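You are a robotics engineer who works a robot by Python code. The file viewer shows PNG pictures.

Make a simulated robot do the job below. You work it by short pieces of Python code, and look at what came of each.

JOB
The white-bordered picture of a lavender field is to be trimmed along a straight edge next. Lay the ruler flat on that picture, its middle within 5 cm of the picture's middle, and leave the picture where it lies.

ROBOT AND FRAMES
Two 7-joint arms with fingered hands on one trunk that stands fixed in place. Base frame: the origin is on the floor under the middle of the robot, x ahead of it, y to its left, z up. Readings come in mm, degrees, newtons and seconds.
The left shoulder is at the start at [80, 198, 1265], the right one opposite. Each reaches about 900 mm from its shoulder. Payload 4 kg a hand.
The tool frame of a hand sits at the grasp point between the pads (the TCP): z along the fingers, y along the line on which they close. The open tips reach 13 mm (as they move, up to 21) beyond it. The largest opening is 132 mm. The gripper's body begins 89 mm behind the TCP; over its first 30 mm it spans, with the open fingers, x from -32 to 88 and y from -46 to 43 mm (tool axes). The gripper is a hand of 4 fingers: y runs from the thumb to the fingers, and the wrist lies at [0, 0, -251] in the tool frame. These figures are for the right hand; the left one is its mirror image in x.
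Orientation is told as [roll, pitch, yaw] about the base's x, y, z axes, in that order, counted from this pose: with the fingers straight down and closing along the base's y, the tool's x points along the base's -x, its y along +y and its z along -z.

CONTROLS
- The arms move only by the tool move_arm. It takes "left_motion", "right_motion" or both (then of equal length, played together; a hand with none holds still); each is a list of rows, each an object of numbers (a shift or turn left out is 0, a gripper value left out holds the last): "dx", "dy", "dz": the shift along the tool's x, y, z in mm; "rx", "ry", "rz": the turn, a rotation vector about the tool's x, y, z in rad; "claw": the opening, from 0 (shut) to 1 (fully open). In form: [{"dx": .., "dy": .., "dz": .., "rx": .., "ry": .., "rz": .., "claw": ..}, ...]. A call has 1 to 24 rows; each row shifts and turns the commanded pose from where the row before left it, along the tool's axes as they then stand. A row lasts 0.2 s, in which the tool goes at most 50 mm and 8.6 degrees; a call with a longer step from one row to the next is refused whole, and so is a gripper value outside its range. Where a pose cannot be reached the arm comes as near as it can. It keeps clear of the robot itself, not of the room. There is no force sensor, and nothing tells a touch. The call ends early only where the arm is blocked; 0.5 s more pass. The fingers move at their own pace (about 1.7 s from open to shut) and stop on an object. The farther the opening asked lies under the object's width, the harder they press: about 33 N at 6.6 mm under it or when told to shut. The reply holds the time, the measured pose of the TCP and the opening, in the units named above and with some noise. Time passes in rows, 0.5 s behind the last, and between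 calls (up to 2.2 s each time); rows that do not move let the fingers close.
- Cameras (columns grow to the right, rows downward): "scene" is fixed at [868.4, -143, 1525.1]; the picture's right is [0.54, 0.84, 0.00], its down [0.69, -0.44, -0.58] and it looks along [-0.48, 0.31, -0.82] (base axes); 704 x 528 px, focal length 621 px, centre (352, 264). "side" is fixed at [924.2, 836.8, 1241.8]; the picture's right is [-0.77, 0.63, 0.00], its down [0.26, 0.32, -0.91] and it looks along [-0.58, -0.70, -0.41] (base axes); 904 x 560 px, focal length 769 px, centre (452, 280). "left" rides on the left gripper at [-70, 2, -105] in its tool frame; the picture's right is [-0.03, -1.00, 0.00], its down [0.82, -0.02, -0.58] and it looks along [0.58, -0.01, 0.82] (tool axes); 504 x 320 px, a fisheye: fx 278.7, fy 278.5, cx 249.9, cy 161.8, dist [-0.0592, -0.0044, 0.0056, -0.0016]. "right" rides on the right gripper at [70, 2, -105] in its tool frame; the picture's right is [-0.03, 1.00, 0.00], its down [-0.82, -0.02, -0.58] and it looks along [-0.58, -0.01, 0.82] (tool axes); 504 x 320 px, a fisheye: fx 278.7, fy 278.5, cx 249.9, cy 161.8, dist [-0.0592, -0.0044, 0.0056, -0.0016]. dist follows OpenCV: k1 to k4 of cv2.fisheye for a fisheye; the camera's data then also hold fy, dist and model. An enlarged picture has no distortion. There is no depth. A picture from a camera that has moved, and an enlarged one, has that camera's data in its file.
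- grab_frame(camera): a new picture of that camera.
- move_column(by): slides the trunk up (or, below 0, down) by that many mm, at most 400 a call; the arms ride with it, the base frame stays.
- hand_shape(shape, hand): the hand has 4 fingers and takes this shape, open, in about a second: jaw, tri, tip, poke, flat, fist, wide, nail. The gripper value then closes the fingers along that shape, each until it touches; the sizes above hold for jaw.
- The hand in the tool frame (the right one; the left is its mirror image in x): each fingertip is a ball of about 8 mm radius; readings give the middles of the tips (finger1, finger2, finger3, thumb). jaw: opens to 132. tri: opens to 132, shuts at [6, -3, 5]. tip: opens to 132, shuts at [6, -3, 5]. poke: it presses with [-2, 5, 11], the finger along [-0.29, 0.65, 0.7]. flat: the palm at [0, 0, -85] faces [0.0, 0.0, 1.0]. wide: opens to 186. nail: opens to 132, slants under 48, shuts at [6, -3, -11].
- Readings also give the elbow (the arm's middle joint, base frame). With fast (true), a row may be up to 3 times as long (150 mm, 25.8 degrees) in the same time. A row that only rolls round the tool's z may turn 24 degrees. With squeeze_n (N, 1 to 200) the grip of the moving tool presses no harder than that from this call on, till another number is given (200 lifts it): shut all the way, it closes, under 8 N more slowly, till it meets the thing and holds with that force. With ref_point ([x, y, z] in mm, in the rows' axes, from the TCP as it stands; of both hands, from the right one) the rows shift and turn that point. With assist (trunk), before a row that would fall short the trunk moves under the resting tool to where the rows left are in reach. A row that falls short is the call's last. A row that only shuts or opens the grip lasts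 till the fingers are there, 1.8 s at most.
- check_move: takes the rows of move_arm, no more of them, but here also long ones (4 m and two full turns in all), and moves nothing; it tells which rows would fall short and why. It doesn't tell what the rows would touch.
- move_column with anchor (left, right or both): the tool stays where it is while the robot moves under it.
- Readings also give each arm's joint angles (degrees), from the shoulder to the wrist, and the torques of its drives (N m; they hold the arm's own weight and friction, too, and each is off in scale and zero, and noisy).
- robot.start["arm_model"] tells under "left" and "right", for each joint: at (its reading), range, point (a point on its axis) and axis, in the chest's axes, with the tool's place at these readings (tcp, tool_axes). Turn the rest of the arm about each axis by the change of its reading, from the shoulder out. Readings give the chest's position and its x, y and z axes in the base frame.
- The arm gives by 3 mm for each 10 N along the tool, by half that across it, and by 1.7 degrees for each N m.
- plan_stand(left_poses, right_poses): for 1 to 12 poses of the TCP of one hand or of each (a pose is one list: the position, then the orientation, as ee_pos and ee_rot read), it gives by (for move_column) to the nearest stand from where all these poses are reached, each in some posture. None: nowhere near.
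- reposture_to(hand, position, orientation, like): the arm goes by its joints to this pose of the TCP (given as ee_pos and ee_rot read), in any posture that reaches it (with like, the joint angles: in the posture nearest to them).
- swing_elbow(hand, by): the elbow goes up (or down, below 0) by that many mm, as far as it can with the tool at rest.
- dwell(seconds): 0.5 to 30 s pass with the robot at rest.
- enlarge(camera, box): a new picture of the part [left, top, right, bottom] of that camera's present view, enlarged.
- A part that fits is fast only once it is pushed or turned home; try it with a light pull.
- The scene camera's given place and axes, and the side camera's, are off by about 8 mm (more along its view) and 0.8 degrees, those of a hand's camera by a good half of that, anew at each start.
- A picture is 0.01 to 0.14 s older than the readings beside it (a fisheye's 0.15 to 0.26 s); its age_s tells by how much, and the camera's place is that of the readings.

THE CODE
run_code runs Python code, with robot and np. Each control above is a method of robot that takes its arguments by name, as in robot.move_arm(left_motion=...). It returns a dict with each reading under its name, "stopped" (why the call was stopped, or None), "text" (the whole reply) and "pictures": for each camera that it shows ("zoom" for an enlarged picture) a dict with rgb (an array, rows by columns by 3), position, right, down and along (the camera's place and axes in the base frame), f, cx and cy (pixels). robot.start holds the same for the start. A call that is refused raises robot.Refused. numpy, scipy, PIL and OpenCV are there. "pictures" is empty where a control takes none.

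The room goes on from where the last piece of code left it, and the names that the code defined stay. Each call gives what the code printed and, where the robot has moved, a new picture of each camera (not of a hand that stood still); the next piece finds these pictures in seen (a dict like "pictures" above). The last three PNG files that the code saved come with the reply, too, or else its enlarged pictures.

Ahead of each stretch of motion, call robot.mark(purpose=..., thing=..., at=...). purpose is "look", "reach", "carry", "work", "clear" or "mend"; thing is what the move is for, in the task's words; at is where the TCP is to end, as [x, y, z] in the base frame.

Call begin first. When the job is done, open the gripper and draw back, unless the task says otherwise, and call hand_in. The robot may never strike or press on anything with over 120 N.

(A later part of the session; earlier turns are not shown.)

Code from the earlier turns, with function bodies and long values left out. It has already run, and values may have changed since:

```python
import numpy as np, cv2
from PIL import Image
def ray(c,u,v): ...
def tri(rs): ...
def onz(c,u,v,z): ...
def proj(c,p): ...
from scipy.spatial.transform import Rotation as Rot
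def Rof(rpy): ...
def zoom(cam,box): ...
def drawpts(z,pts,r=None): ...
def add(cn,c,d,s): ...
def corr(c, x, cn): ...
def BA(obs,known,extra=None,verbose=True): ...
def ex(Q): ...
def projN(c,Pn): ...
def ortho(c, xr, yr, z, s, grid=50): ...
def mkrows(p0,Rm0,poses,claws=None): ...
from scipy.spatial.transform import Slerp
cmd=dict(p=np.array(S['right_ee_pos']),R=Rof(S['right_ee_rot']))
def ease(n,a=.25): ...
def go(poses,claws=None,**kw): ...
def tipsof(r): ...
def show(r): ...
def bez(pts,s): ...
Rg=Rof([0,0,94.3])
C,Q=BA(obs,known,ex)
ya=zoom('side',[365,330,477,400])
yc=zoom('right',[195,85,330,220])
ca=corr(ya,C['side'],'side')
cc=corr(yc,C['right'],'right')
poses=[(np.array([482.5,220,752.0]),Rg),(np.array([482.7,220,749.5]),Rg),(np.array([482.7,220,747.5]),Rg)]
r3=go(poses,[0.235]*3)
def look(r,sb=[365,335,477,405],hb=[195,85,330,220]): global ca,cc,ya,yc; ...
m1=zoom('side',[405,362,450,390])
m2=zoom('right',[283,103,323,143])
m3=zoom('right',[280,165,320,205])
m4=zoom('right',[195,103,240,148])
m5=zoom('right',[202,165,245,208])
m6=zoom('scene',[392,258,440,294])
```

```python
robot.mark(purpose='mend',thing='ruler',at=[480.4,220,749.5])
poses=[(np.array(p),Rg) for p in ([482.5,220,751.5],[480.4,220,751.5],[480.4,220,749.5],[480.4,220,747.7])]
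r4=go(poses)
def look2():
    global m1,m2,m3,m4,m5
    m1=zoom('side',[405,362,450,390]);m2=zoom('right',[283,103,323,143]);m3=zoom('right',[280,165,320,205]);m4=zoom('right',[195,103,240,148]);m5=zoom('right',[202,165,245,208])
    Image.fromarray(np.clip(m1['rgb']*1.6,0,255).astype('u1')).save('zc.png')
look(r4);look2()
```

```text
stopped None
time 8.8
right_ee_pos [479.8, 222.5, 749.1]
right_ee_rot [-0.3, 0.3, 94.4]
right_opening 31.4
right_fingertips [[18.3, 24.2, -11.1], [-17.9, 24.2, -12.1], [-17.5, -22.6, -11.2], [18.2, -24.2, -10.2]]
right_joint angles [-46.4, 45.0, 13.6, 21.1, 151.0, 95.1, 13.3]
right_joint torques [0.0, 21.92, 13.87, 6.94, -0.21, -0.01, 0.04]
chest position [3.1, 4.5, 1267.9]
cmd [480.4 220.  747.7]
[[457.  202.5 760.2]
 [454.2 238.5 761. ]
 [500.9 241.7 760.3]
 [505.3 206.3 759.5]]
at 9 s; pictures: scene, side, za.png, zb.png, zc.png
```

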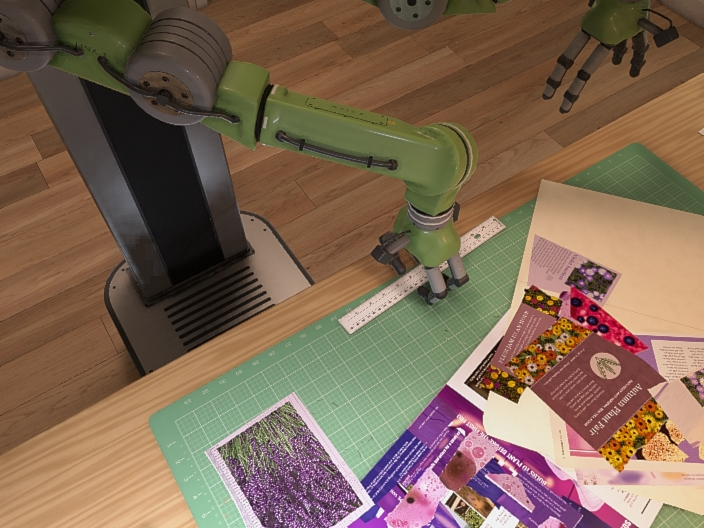

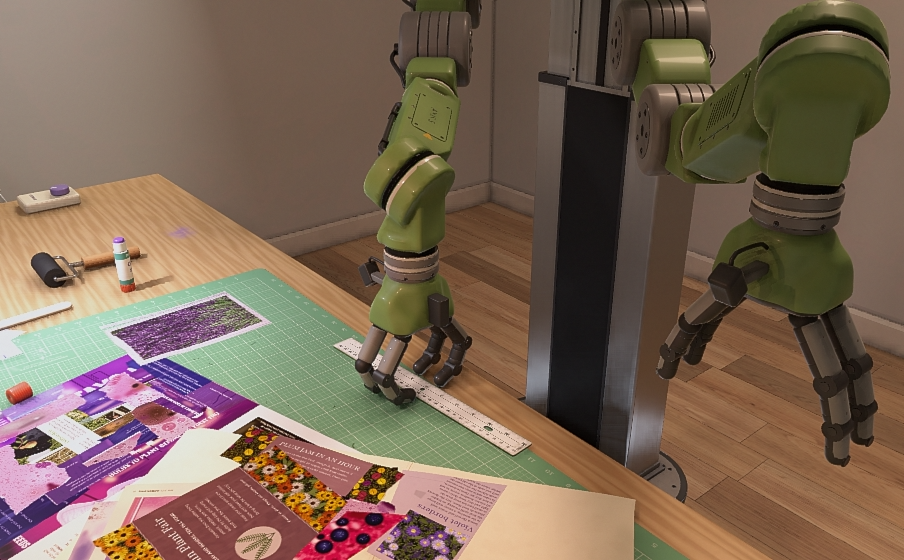

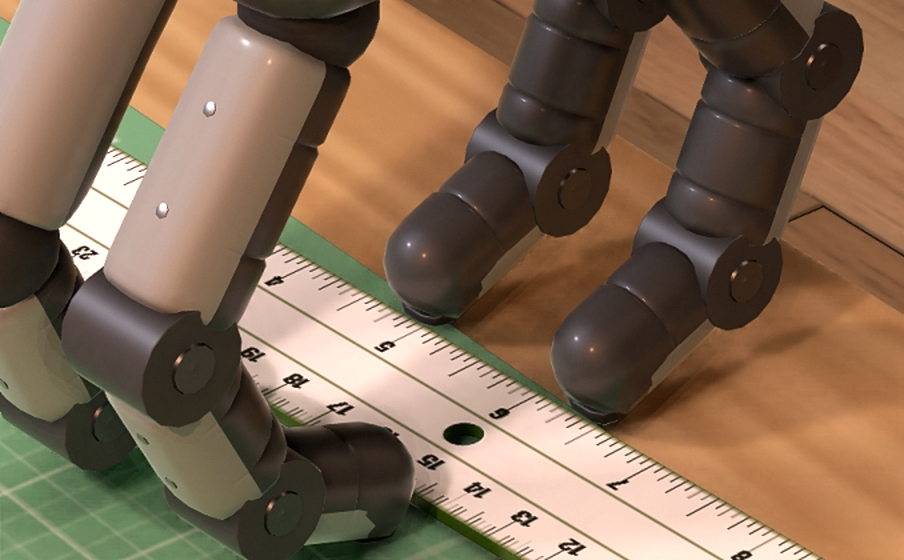

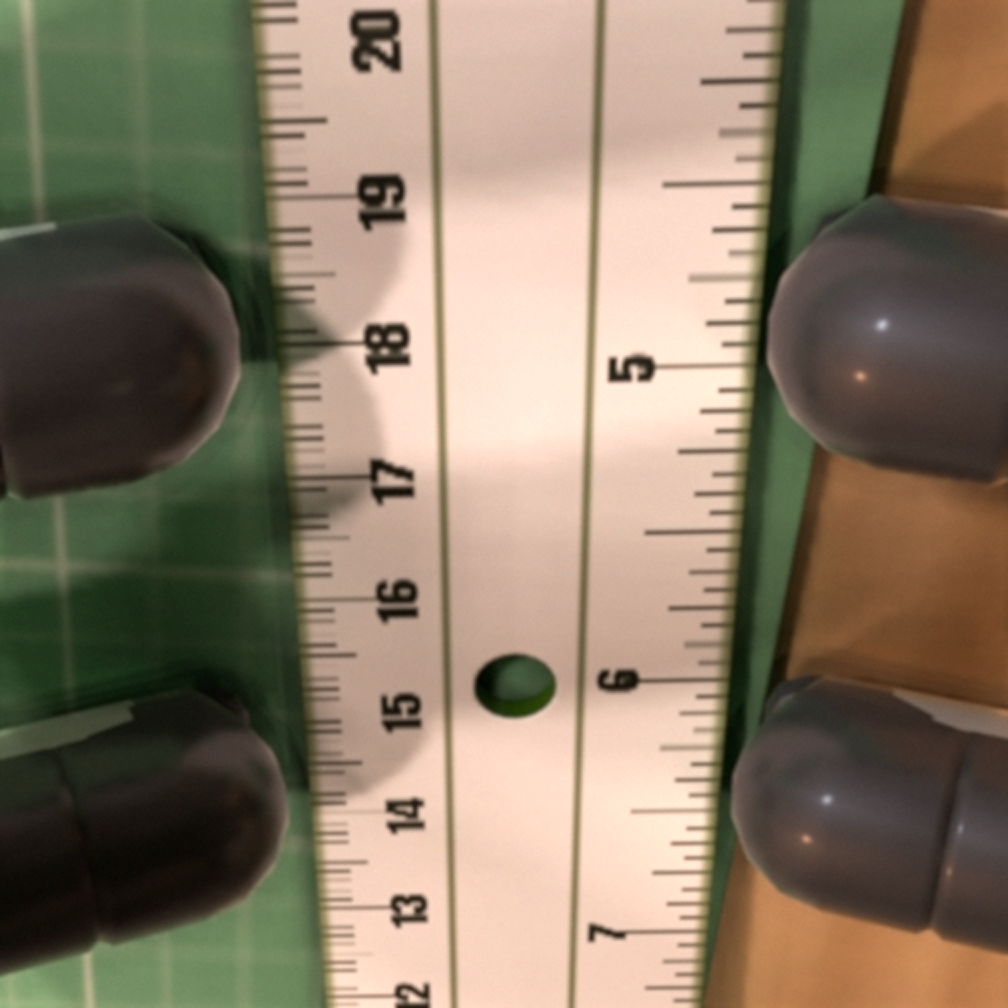

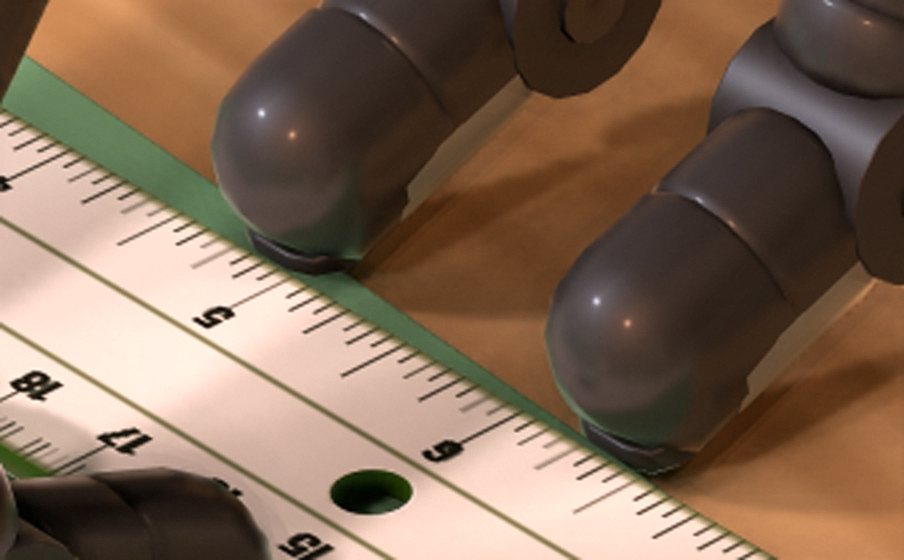

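```python
cm=corr(m1,C['side'],'side')
print('nail1',tri([ray(cm,586,424),ray(cc,775/2,695/2)]))
print('nail0',tri([ray(cm,250,234),ray(cc,822/2,235/2)]))
print('hole',tri([ray(cm,371,491),ray(cc,515/2,685/2)]))
print('ball0',tri([ray(cm,295,165),ray(cc,890/2,340/2)]),'ball1',tri([ray(cm,632,350),ray(cc,842/2,800/2)]))
Image.fromarray(np.clip(np.vstack([np.hstack([m4['rgb'],m2['rgb']]),np.hstack([m5['rgb'],m3['rgb']])])*1.8,0,255).astype('u1')).save('zb.png')
m7=zoom('side',[385,385,425,410]);Image.fromarray(np.clip(m7['rgb']*1.8,0,255).astype('u1')).save('za.png')
m8=zoom('scene',[415,275,460,309]);Image.fromarray(np.clip(m8['rgb']*1.8,0,255).astype('u1')).save('zc.png')
```

```text
nail1 (array([459.5, 233.8, 752.7]), [np.float64(0.39848065435096736), np.float64(0.39848065435092317)])
nail0 (array([462.8, 197.3, 753. ]), [np.float64(0.09420641311112406), np.float64(0.09420641311106717)])
hole (array([478.5, 232.8, 754.3]), [np.float64(0.3828795378126348), np.float64(0.3828795378124695)])
ball0 (array([459.8, 200.3, 759.8]), [np.float64(0.61489707449066), np.float64(0.6148970744907019)]) ball1 (array([456.2, 236.6, 759.8]), [np.float64(0.6426952492967571), np.float64(0.6426952492966085)])
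at 9 s; pictures: zb.png, za.png, zc.png
```

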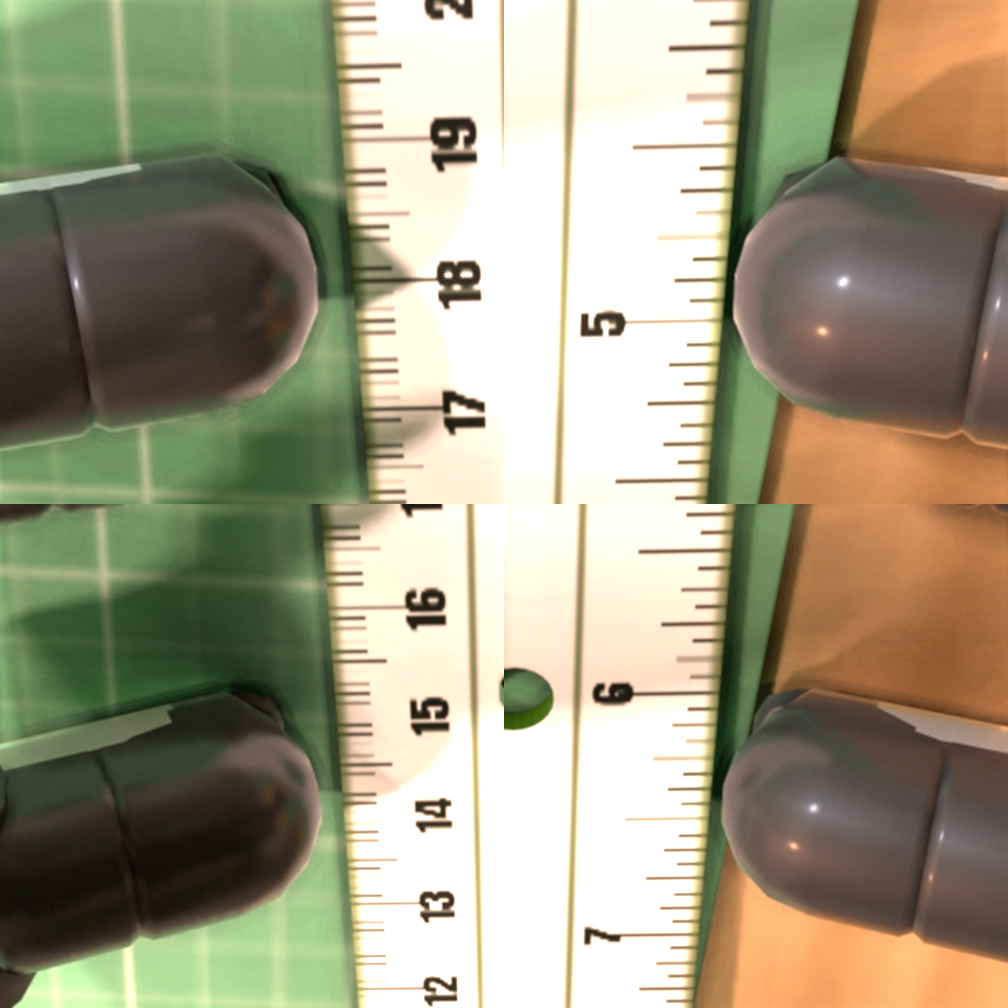

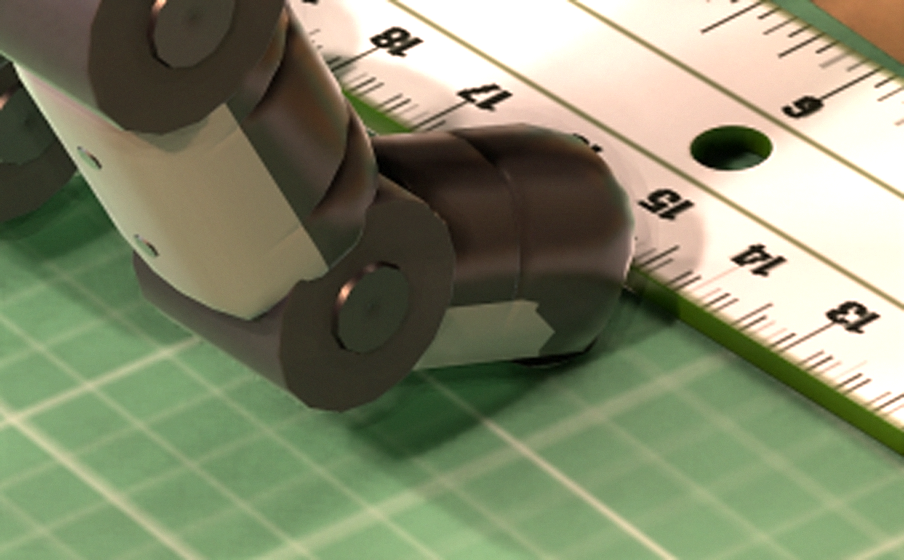

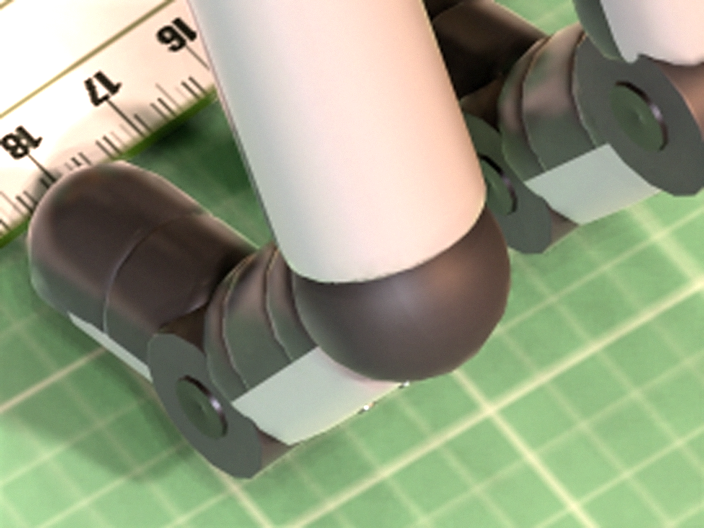

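```python
robot.mark(purpose='reach',thing='ruler',at=[480.4,221,749])
r5=robot.move_arm(right_motion=[dict(dz=0.7),dict(claw=0.0)],squeeze_n=5)
cmd['p']=cmd['p']+cmd['R']@np.array([0,0,.7]);show(r5)
look(r5);look2()
```

```text
stopped None
time 9.8
right_ee_pos [479.7, 222.4, 749.4]
right_ee_rot [-0.3, 0.2, 94.4]
right_opening 24.5
right_fingertips [[18.4, 20.4, -11.0], [-18.4, 19.9, -10.9], [-18.6, -20.3, -11.3], [17.5, -19.8, -10.9]]
right_joint angles [-46.4, 45.0, 13.7, 21.1, 151.0, 95.1, 13.4]
right_joint torques [-0.18, 21.94, 13.08, 6.7, -0.17, -0.1, -0.04]
chest position [2.9, 4.4, 1267.9]
cmd [480.4 220.  747. ]
[[460.7 202.5 760.4]
 [458.4 239.3 760.1]
 [498.5 242.5 760.7]
 [500.7 206.5 760.5]]
at 10 s; pictures: scene, right, side, za.png, zb.png, zc.png
```

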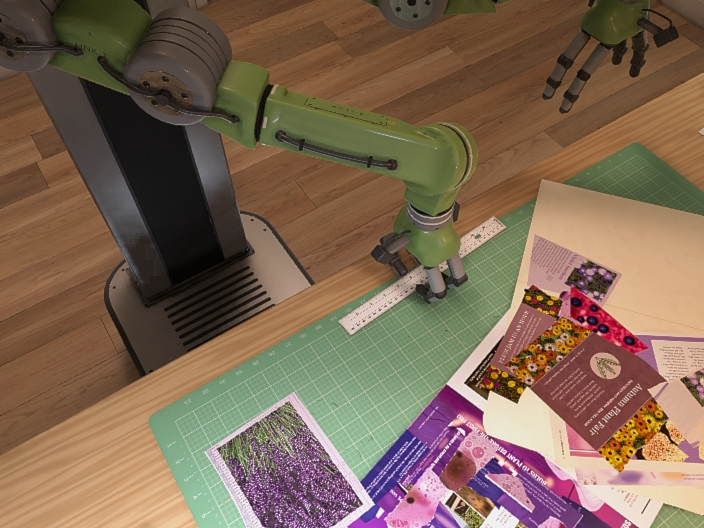

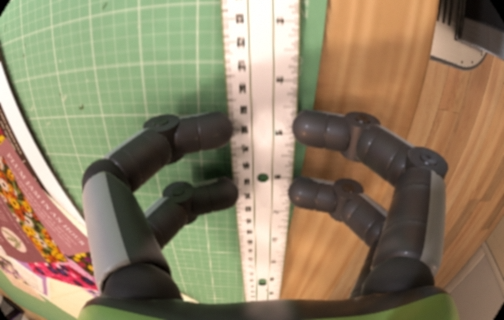

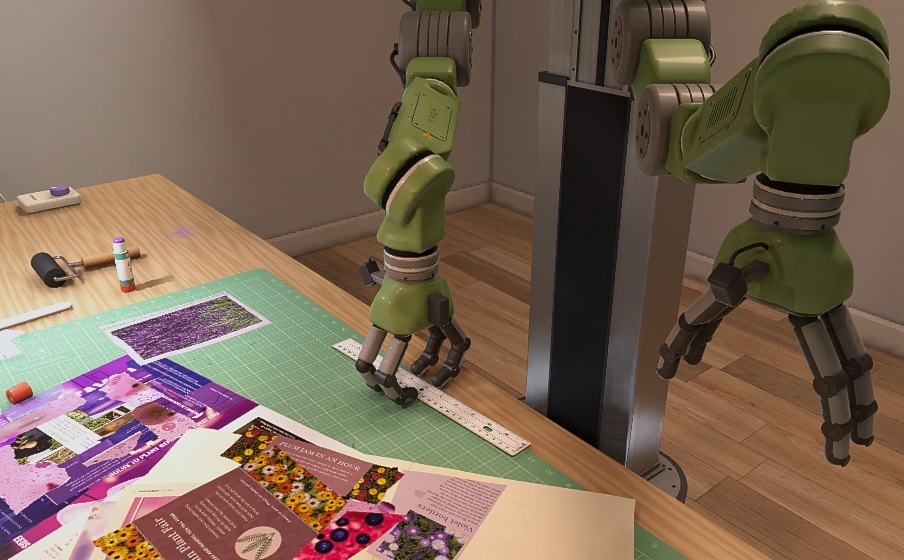

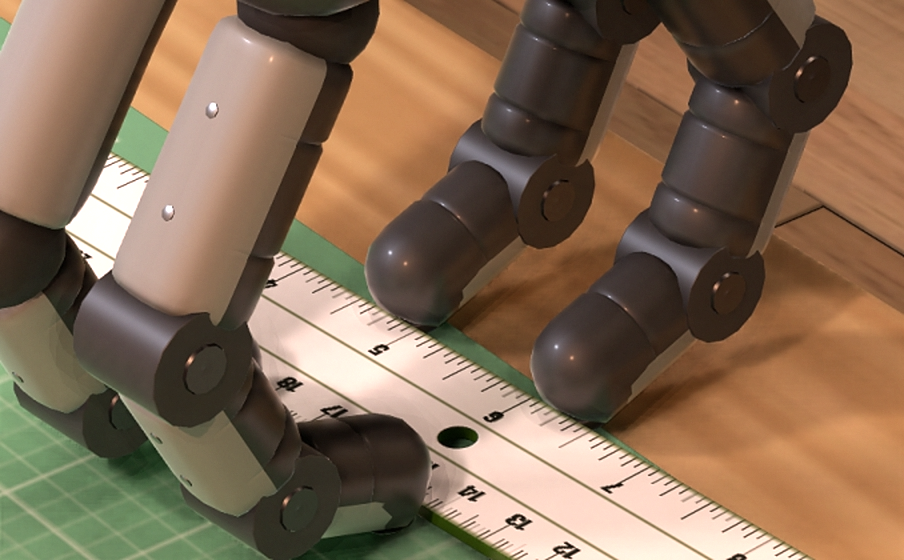

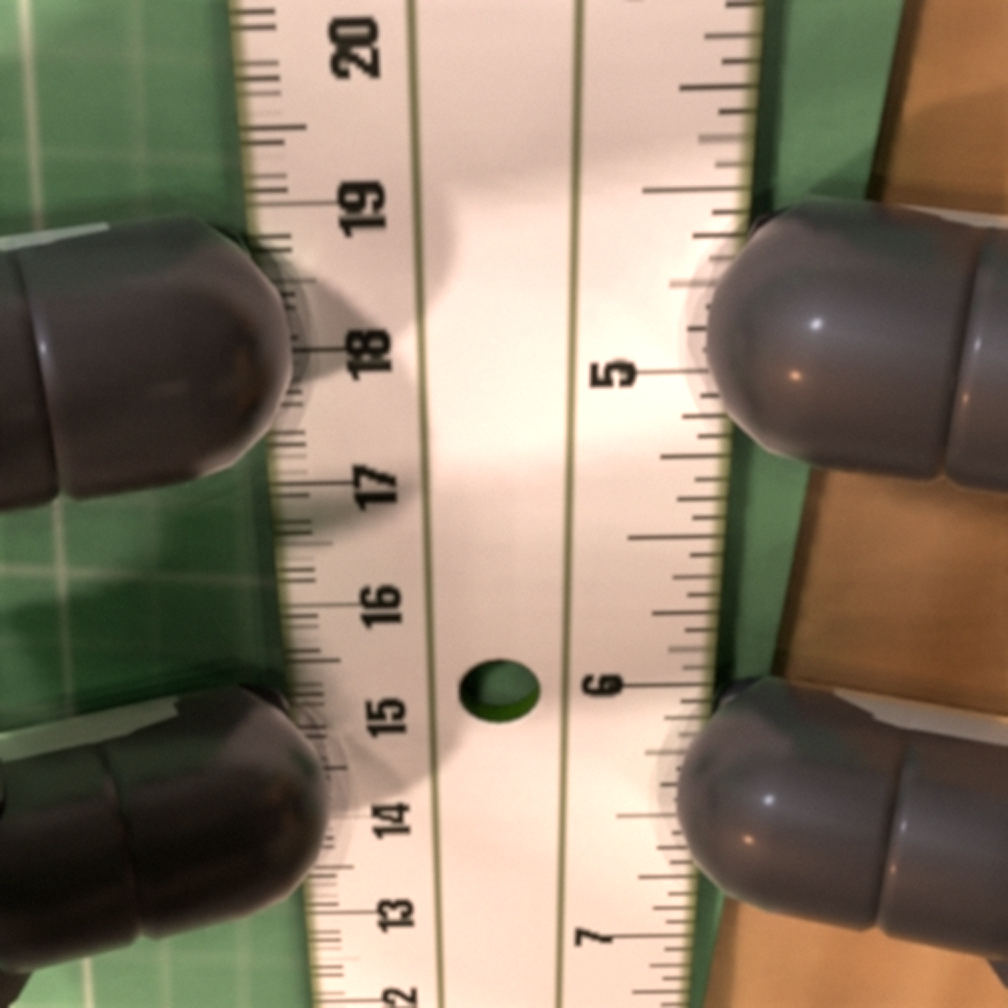

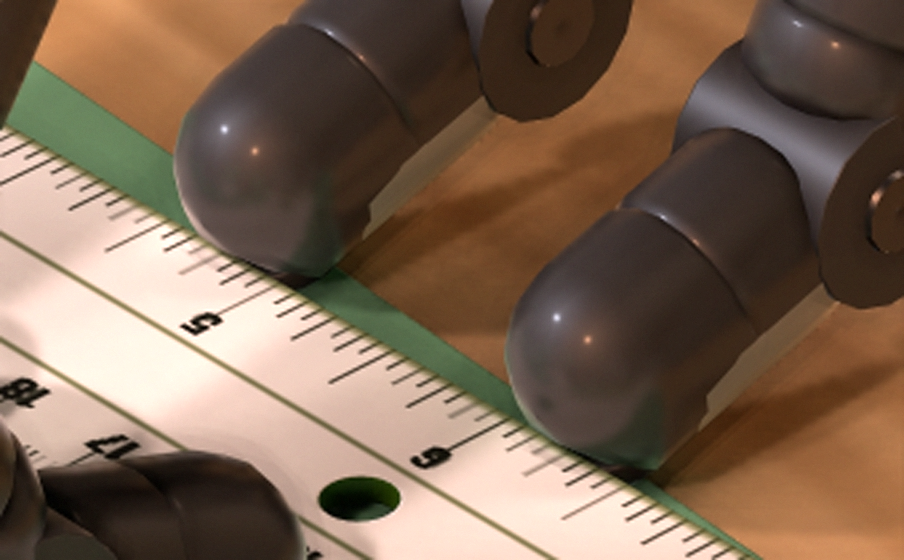

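```python
robot.mark(purpose='carry',thing='ruler',at=[612,-92,750])
p0=cmd['p'].copy()
r6=go([(p0+[0,0,d],Rg) for d in (5,13,21,29)])
look(r6,sb=[320,290,560,460])
```

```text
stopped None
time 11.0
right_ee_pos [480.0, 220.0, 775.6]
right_ee_rot [-0.5, 0.2, 94.4]
right_opening 24.0
right_fingertips [[18.4, 20.4, -11.0], [-18.4, 19.9, -10.9], [-18.6, -20.3, -11.3], [17.4, -21.1, -11.5]]
right_joint angles [-46.4, 40.0, 21.9, 23.3, 147.8, 102.2, 10.2]
right_joint torques [-0.5, 22.28, 14.42, 7.6, -0.12, 0.03, -0.01]
chest position [3.1, 4.4, 1267.9]
cmd [480.4 220.  776. ]
[[461.  200.1 786.5]
 [458.7 236.8 786.3]
 [498.7 240.1 787. ]
 [502.3 204.3 787.3]]
at 11 s; pictures: scene, right, side, za.png, zb.png
```

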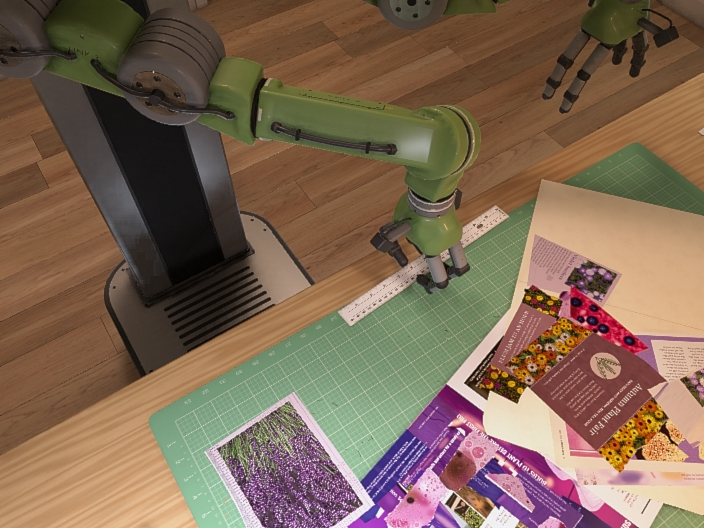

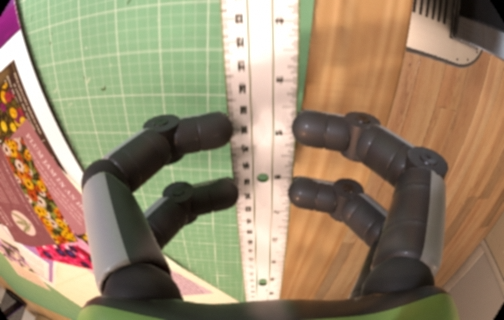

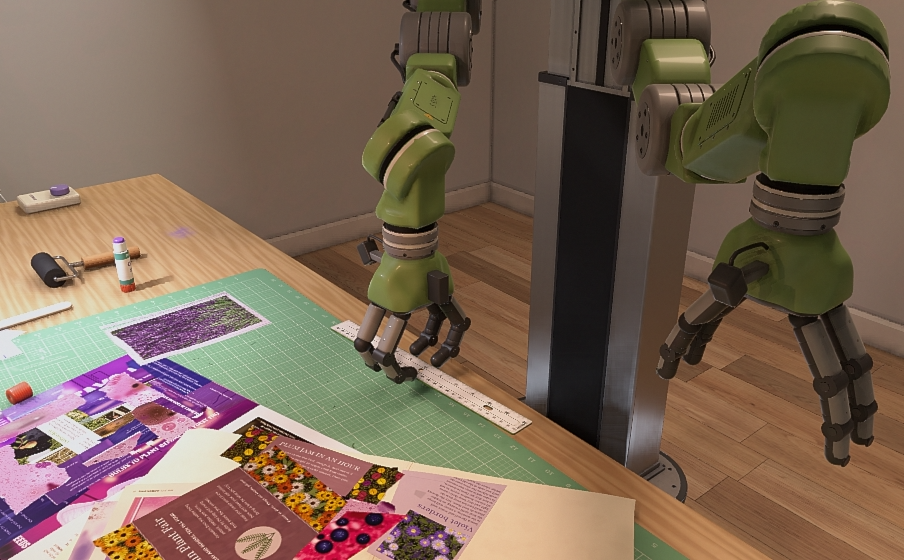

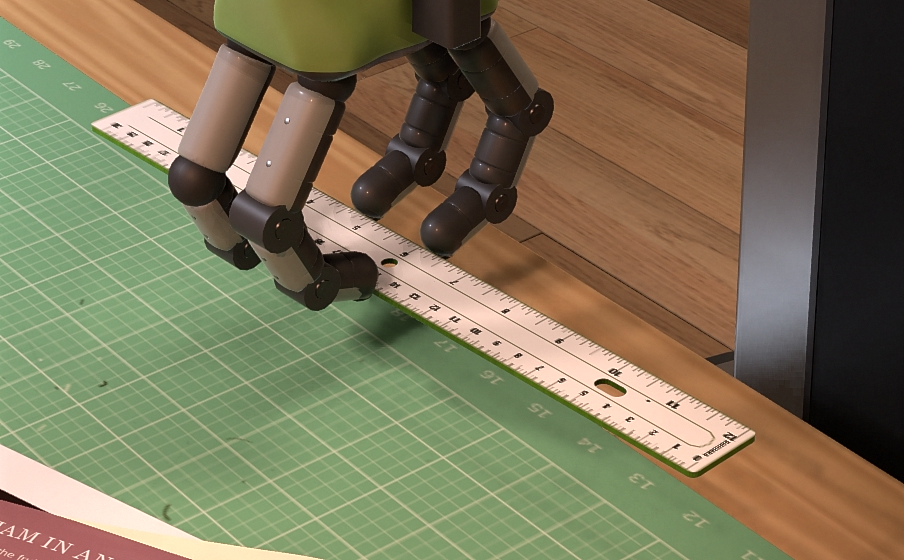

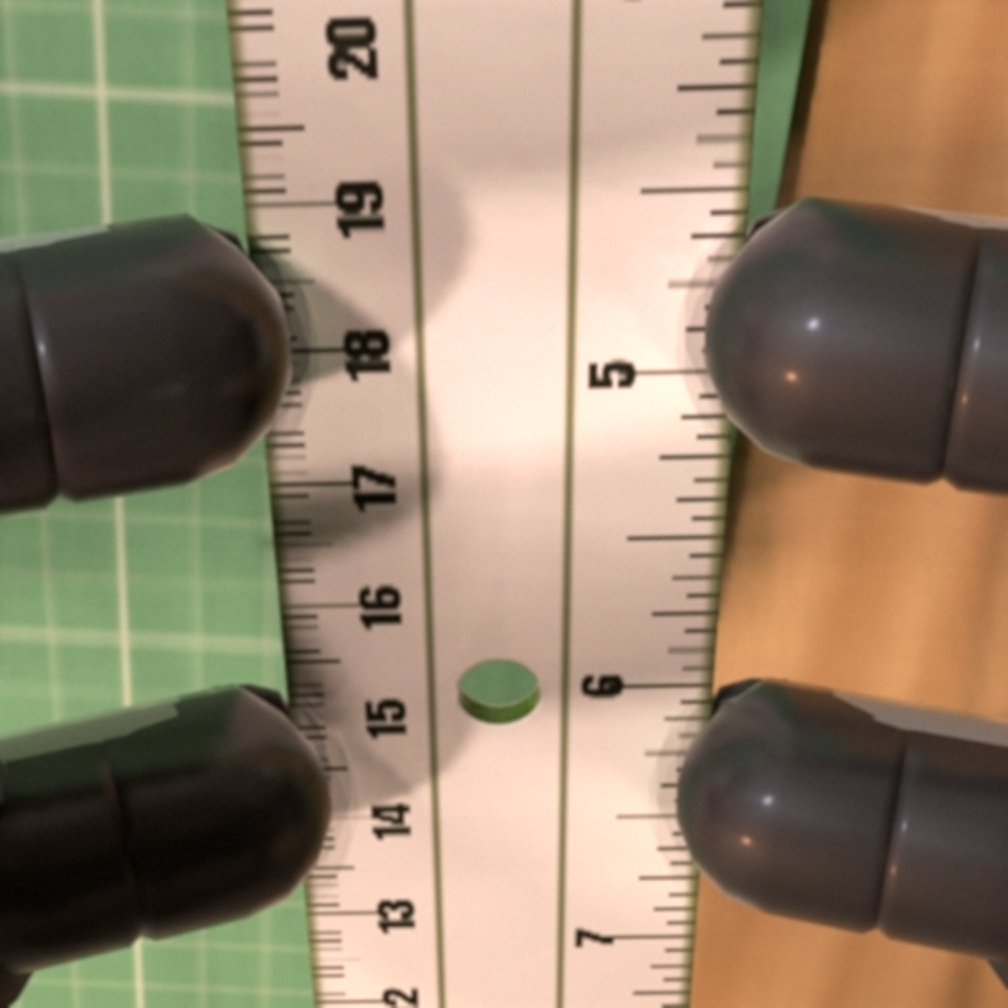

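```python
pa=zoom('scene',[190,378,390,528]);pb=zoom('side',[90,270,290,390])
oa=ortho(corr(pa,C['scene'],'scene'),(510,740),(-190,10),752.3,3.5,20);ob=ortho(corr(pb,C['side'],'side'),(510,740),(-190,10),752.3,3.5,20)
Image.fromarray(np.hstack([oa,ob])).save('za.png')
cb=corr(pb,C['side'],'side')
P4=onz(cb,65,286,752.4);print('P4',P4,'strip',onz(cb,41,267,752.4))
print('middle',(Q['P1']+Q['P2']+Q['P3']+P4)/4)
ga=cv2.cvtColor(oa,cv2.COLOR_RGB2GRAY).astype('f4');gb=cv2.cvtColor(ob,cv2.COLOR_RGB2GRAY).astype('f4')
csa=corr(pa,C['scene'],'scene')
for x in (560,585,605,625,650,675):
    out=[]
    for y in (-42,-65,-95,-125,-145):
        best=[]
        for z in np.arange(750,760,.25):
            A=cv2.GaussianBlur(cv2.cvtColor(ortho(csa,(x-10,x+10),(y-12,y+12),z,2,0),cv2.COLOR_RGB2GRAY).astype('f4'),(0,0),1.2)
            B=cv2.GaussianBlur(cv2.cvtColor(ortho(cb,(x-10,x+10),(y-12,y+12),z,2,0),cv2.COLOR_RGB2GRAY).astype('f4'),(0,0),1.2)
            best.append((np.corrcoef(A.ravel(),B.ravel())[0,1] if A.std()>0 else 0,z))
        c_,z_=max(best);out.append(f'{z_:.1f}({c_:.2f})')
    print(x,out)
```

```text
P4 [ 720.3 -150.6  752.4] strip [ 722.2 -167.4  752.4]
middle [628.7 -92.6 753.5]
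560 ['752.5(0.99)', '752.5(0.93)', '752.2(0.93)', '752.2(0.97)', '752.2(0.99)']
585 ['752.5(0.99)', '752.5(0.93)', '752.2(0.90)', '752.2(0.93)', '752.2(0.99)']
605 ['752.8(0.97)', '752.5(0.89)', '752.2(0.84)', '752.2(0.88)', '752.2(0.98)']
625 ['753.0(0.96)', '752.5(0.78)', '752.2(0.87)', '752.2(0.86)', '752.2(0.98)']
650 ['753.8(0.94)', '752.8(0.75)', '752.2(0.86)', '752.2(0.87)', '752.2(0.94)']
675 ['756.2(0.84)', '753.8(0.38)', '752.5(0.80)', '752.2(0.53)', '759.8(0.24)']
at 11 s; pictures: za.png
```

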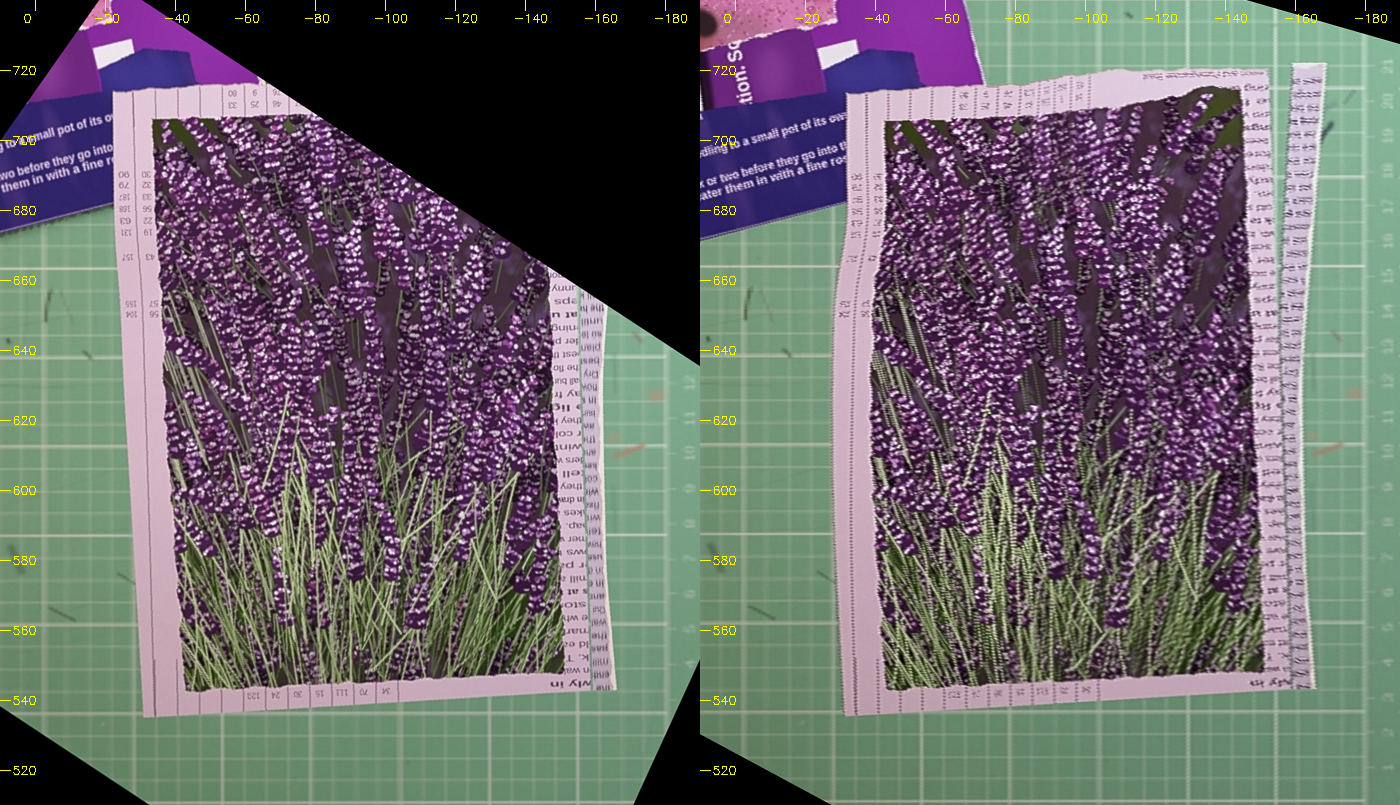

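```python
Rp=Rof([0.2,-0.2,93.0]);tgt=np.array([610.5,-94,755.5]);p0=cmd['p'].copy()
sl=Slerp([0,1],Rot.from_matrix([cmd['R'],Rp]))
ctrl=[p0,p0+[25,-55,25],tgt+[-8,20,50],tgt]
ss=ease(15,.35)
poses=[(bez(ctrl,s),sl(min(s,1)).as_matrix()) for s in ss]
for p,_ in poses: print(p)
rows=mkrows(cmd['p'],cmd['R'],poses+[(tgt-[0,0,7],Rp)])
print(max(np.linalg.norm([r['dx'],r['dy'],r['dz']]) for r in rows))
ck=robot.check_move(right_motion=rows)['text'];print(ck)
if ck.startswith('every row'):
    robot.mark(purpose='carry',thing='ruler',at=[610.5,-94,750])
    r7=go(poses)
    look(r7,sb=[90,250,330,400])
```

```text
[481.2 218.3 776.7]
[483.6 212.7 778.8]
[488.5 201.5 782.1]
[496.8 182.3 786.1]
[509.2 152.8 790.1]
[525.6 113.4 793.2]
[543.1  71.2 794.2]
[560.5  28.8 793. ]
[576.8 -11.2 789.3]
[591.1 -46.1 782.9]
[600.9 -70.2 775.1]
[606.4 -83.9 767.4]
[609.2 -90.7 761.1]
[610.2 -93.4 756.9]
[610.5 -94.  755.5]
45.83274196386683
every row is in reach
right fingertips at the last pose, as now bent (base frame): [[591.0, -113.0, 761.0], [589.0, -77.0, 761.0], [629.0, -75.0, 761.0], [632.0, -110.0, 761.0]]
stopped None
time 14.4
right_ee_pos [608.7, -95.0, 758.1]
right_ee_rot [0.1, -0.3, 93.0]
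right_opening 24.0
right_fingertips [[18.4, 20.4, -11.0], [-18.4, 19.9, -10.9], [-18.6, -20.3, -11.3], [17.4, -21.1, -11.5]]
right_joint angles [-10.7, 24.8, 35.8, 26.2, 147.4, 104.7, -25.3]
right_joint torques [-0.69, 19.13, 14.47, 7.93, -0.23, 0.0, -0.02]
chest position [2.6, 1.8, 1268.1]
cmd [610.5 -94.  755.5]
[[ 589.3 -114.5  769. ]
 [ 587.9  -77.7  769.1]
 [ 628.   -75.4  769.5]
 [ 630.7 -111.3  769.5]]
at 14 s; pictures: scene, right, side, za.png, zb.png
```

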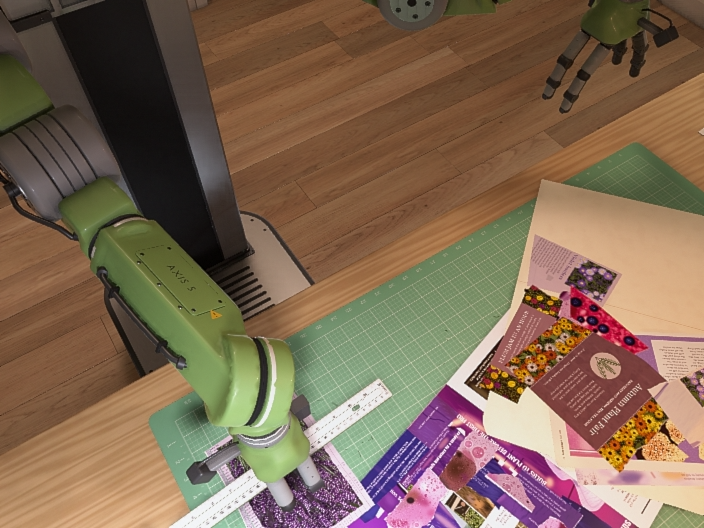

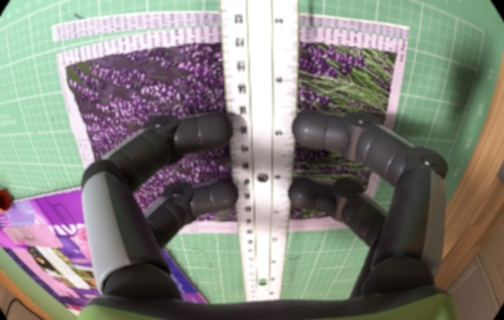

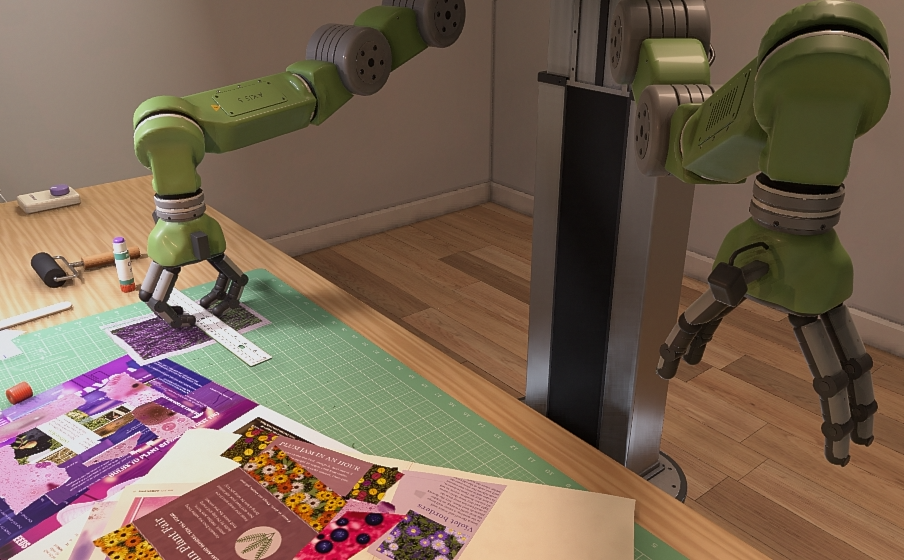

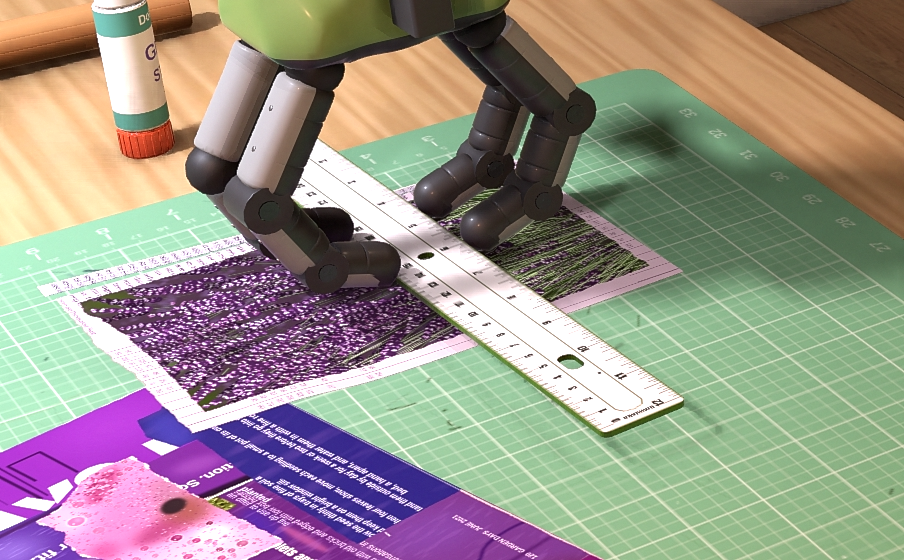

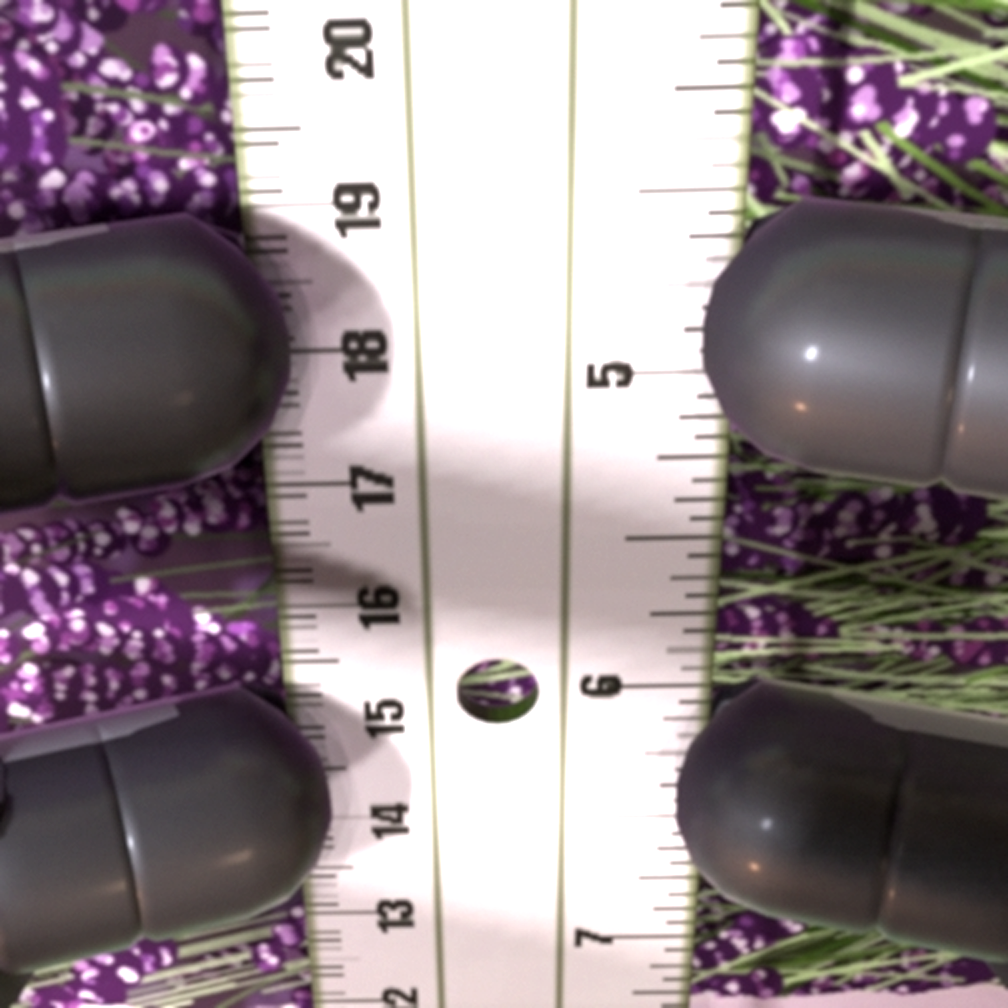

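```python
robot.mark(purpose='carry',thing='ruler',at=[609.5,-94.5,750.3])
p0=cmd['p'].copy()
r8=go([(p0-[0,0,d],Rp) for d in (3.5,6,7.2)])
look(r8,sb=[130,270,290,370])
```

```text
stopped None
time 15.1
right_ee_pos [609.2, -94.5, 749.8]
right_ee_rot [0.2, -0.3, 93.0]
right_opening 24.5
right_fingertips [[18.4, 20.4, -11.0], [-18.4, 19.9, -10.9], [-18.6, -20.3, -11.3], [17.4, -21.1, -11.5]]
right_joint angles [-10.8, 25.7, 33.9, 25.9, 148.1, 103.1, -24.5]
right_joint torques [-0.73, 18.66, 14.64, 7.73, -0.2, 0.06, 0.01]
chest position [2.7, 1.8, 1268.1]
cmd [610.5 -94.  748.3]
[[ 589.8 -114.   760.8]
 [ 588.4  -77.2  760.9]
 [ 628.5  -74.9  761.1]
 [ 631.2 -110.8  761.1]]
at 15 s; pictures: scene, right, side, za.png, zb.png
```

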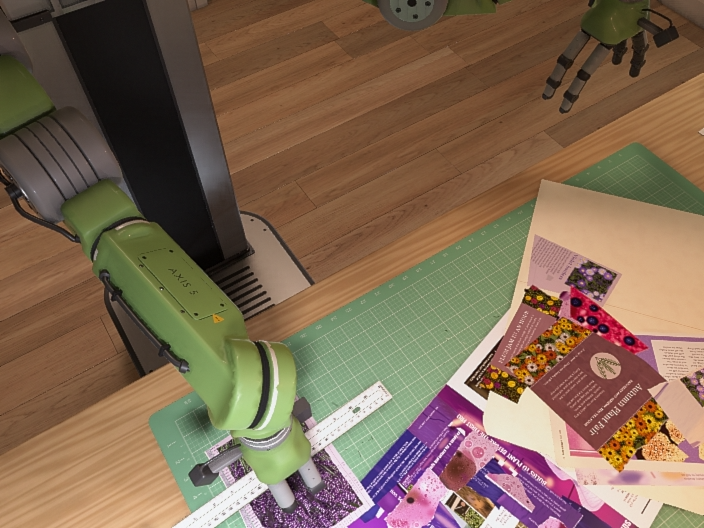

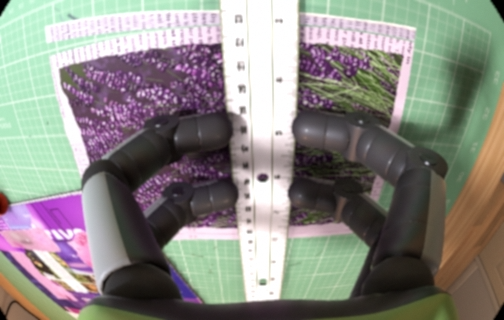

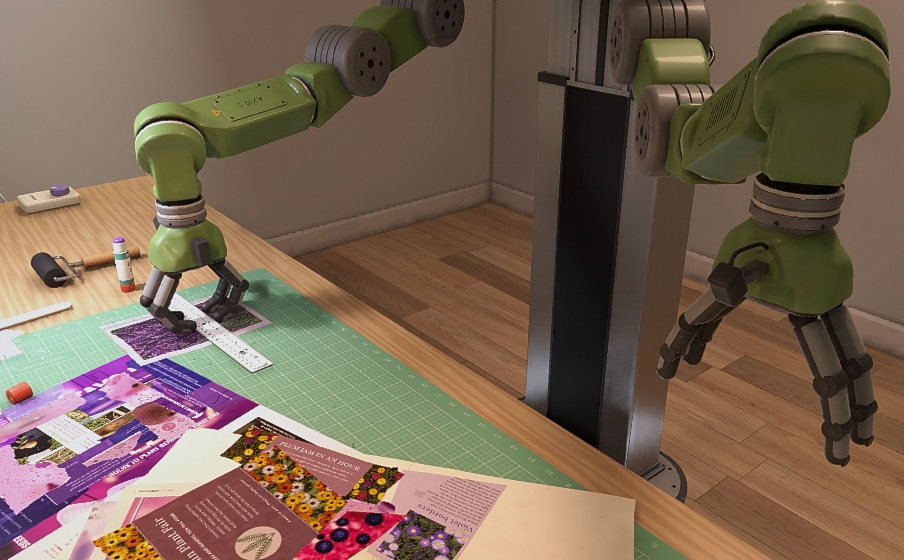

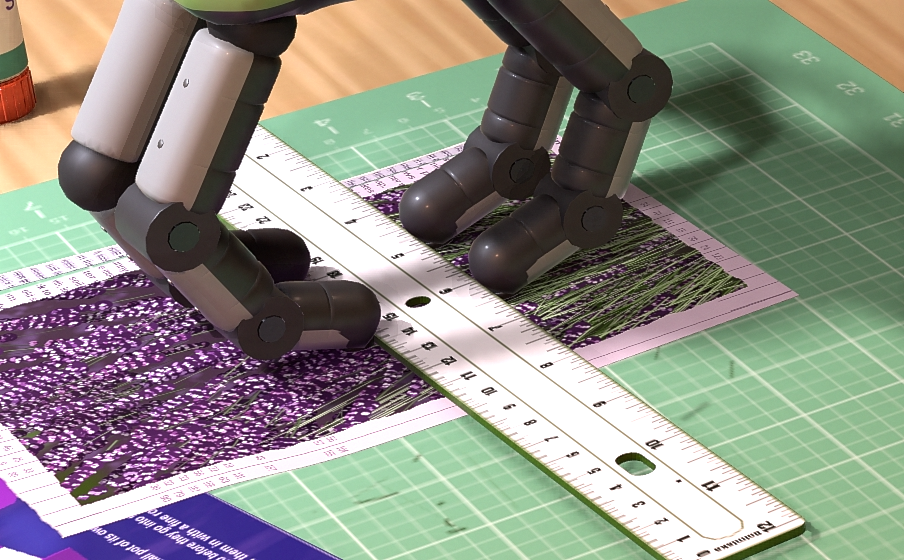

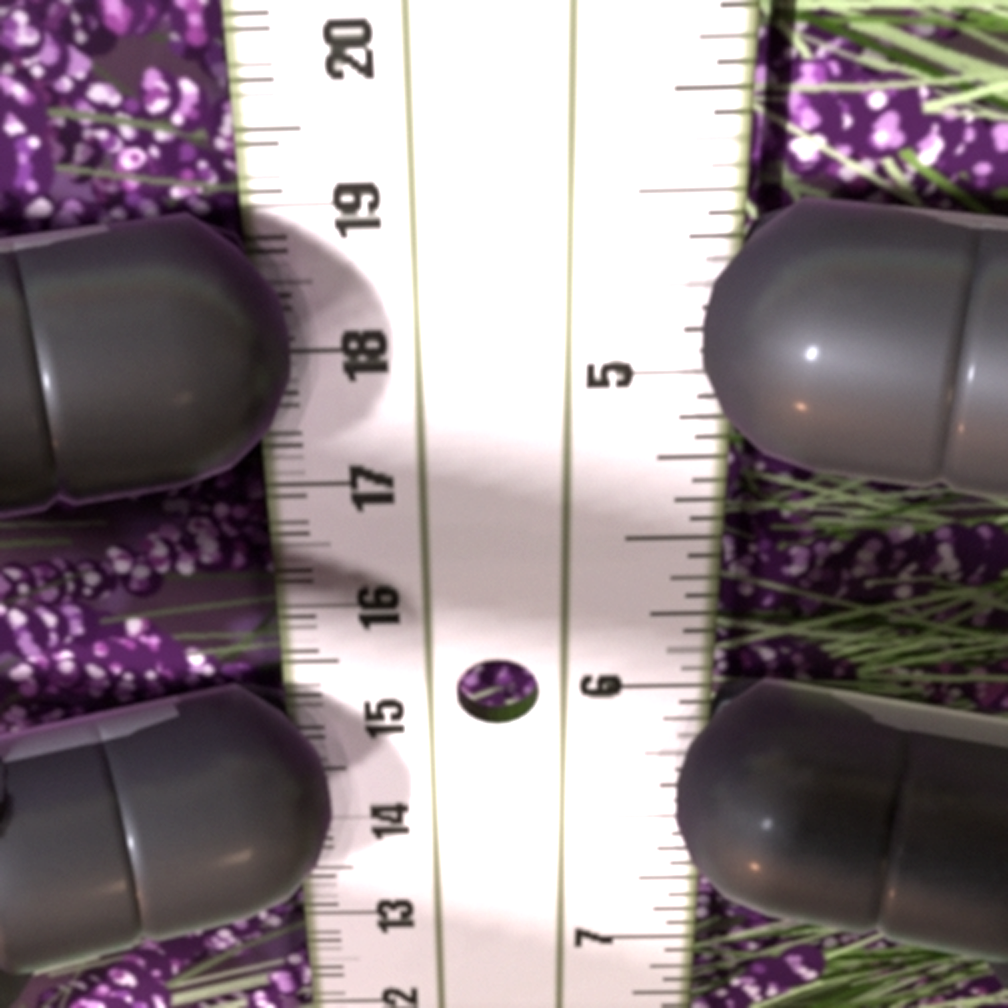

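```python
p0=cmd['p'].copy();end=np.array([530,-110,900.])
pts=[p0,p0+[0,0,4],p0+[0,0,14],p0+[0,0,32],p0+[-5,-1,58],p0+[-18,-4,87],p0+[-38,-8,114],p0+[-60,-12,135],p0+[-75,-15,147],end]
poses=[(p,Rp) for p in pts];claws=[0.28,None,None,None,1.0]+[None]*5
rows=mkrows(cmd['p'],cmd['R'],poses,claws);rows[0]={'claw':0.28}
ck=robot.check_move(right_motion=rows)['text'];print(ck)
if ck.startswith('every row'):
    robot.mark(purpose='clear',thing='ruler',at=end.tolist())
    r9=robot.move_arm(right_motion=rows);cmd['p']=end;show(r9)
    fa=zoom('scene',[160,353,400,528]);fb=zoom('side',[90,260,300,390])
    Image.fromarray(fa['rgb']).save('za.png');Image.fromarray(fb['rgb']).save('zb.png')
```

```text
every row is in reach
right fingertips at the last pose, as now bent (base frame): [[510.0, -129.0, 912.0], [508.0, -93.0, 913.0], [548.0, -91.0, 913.0], [551.0, -127.0, 912.0]]
stopped None
time 18.4
right_ee_pos [527.8, -109.2, 902.3]
right_ee_rot [0.0, -0.3, 93.0]
right_opening 132.1
right_fingertips [[18.0, 74.3, 5.9], [-17.9, 73.4, 5.8], [-18.6, -74.0, 5.8], [17.7, -73.7, 4.8]]
right_joint angles [-10.8, -6.5, 81.4, 33.4, 127.6, 138.3, -44.8]
right_joint torques [-0.59, 14.25, 14.35, 7.38, -0.29, 0.1, -0.06]
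chest position [3.1, 1.2, 1269.5]
cmd [ 530. -110.  900.]
[[ 454.5 -131.   896.3]
 [ 453.6  -95.1  896.6]
 [ 600.7  -86.7  896.6]
 [ 602.3 -123.   897.4]]
at 18 s; pictures: scene, right, side, za.png, zb.png
```

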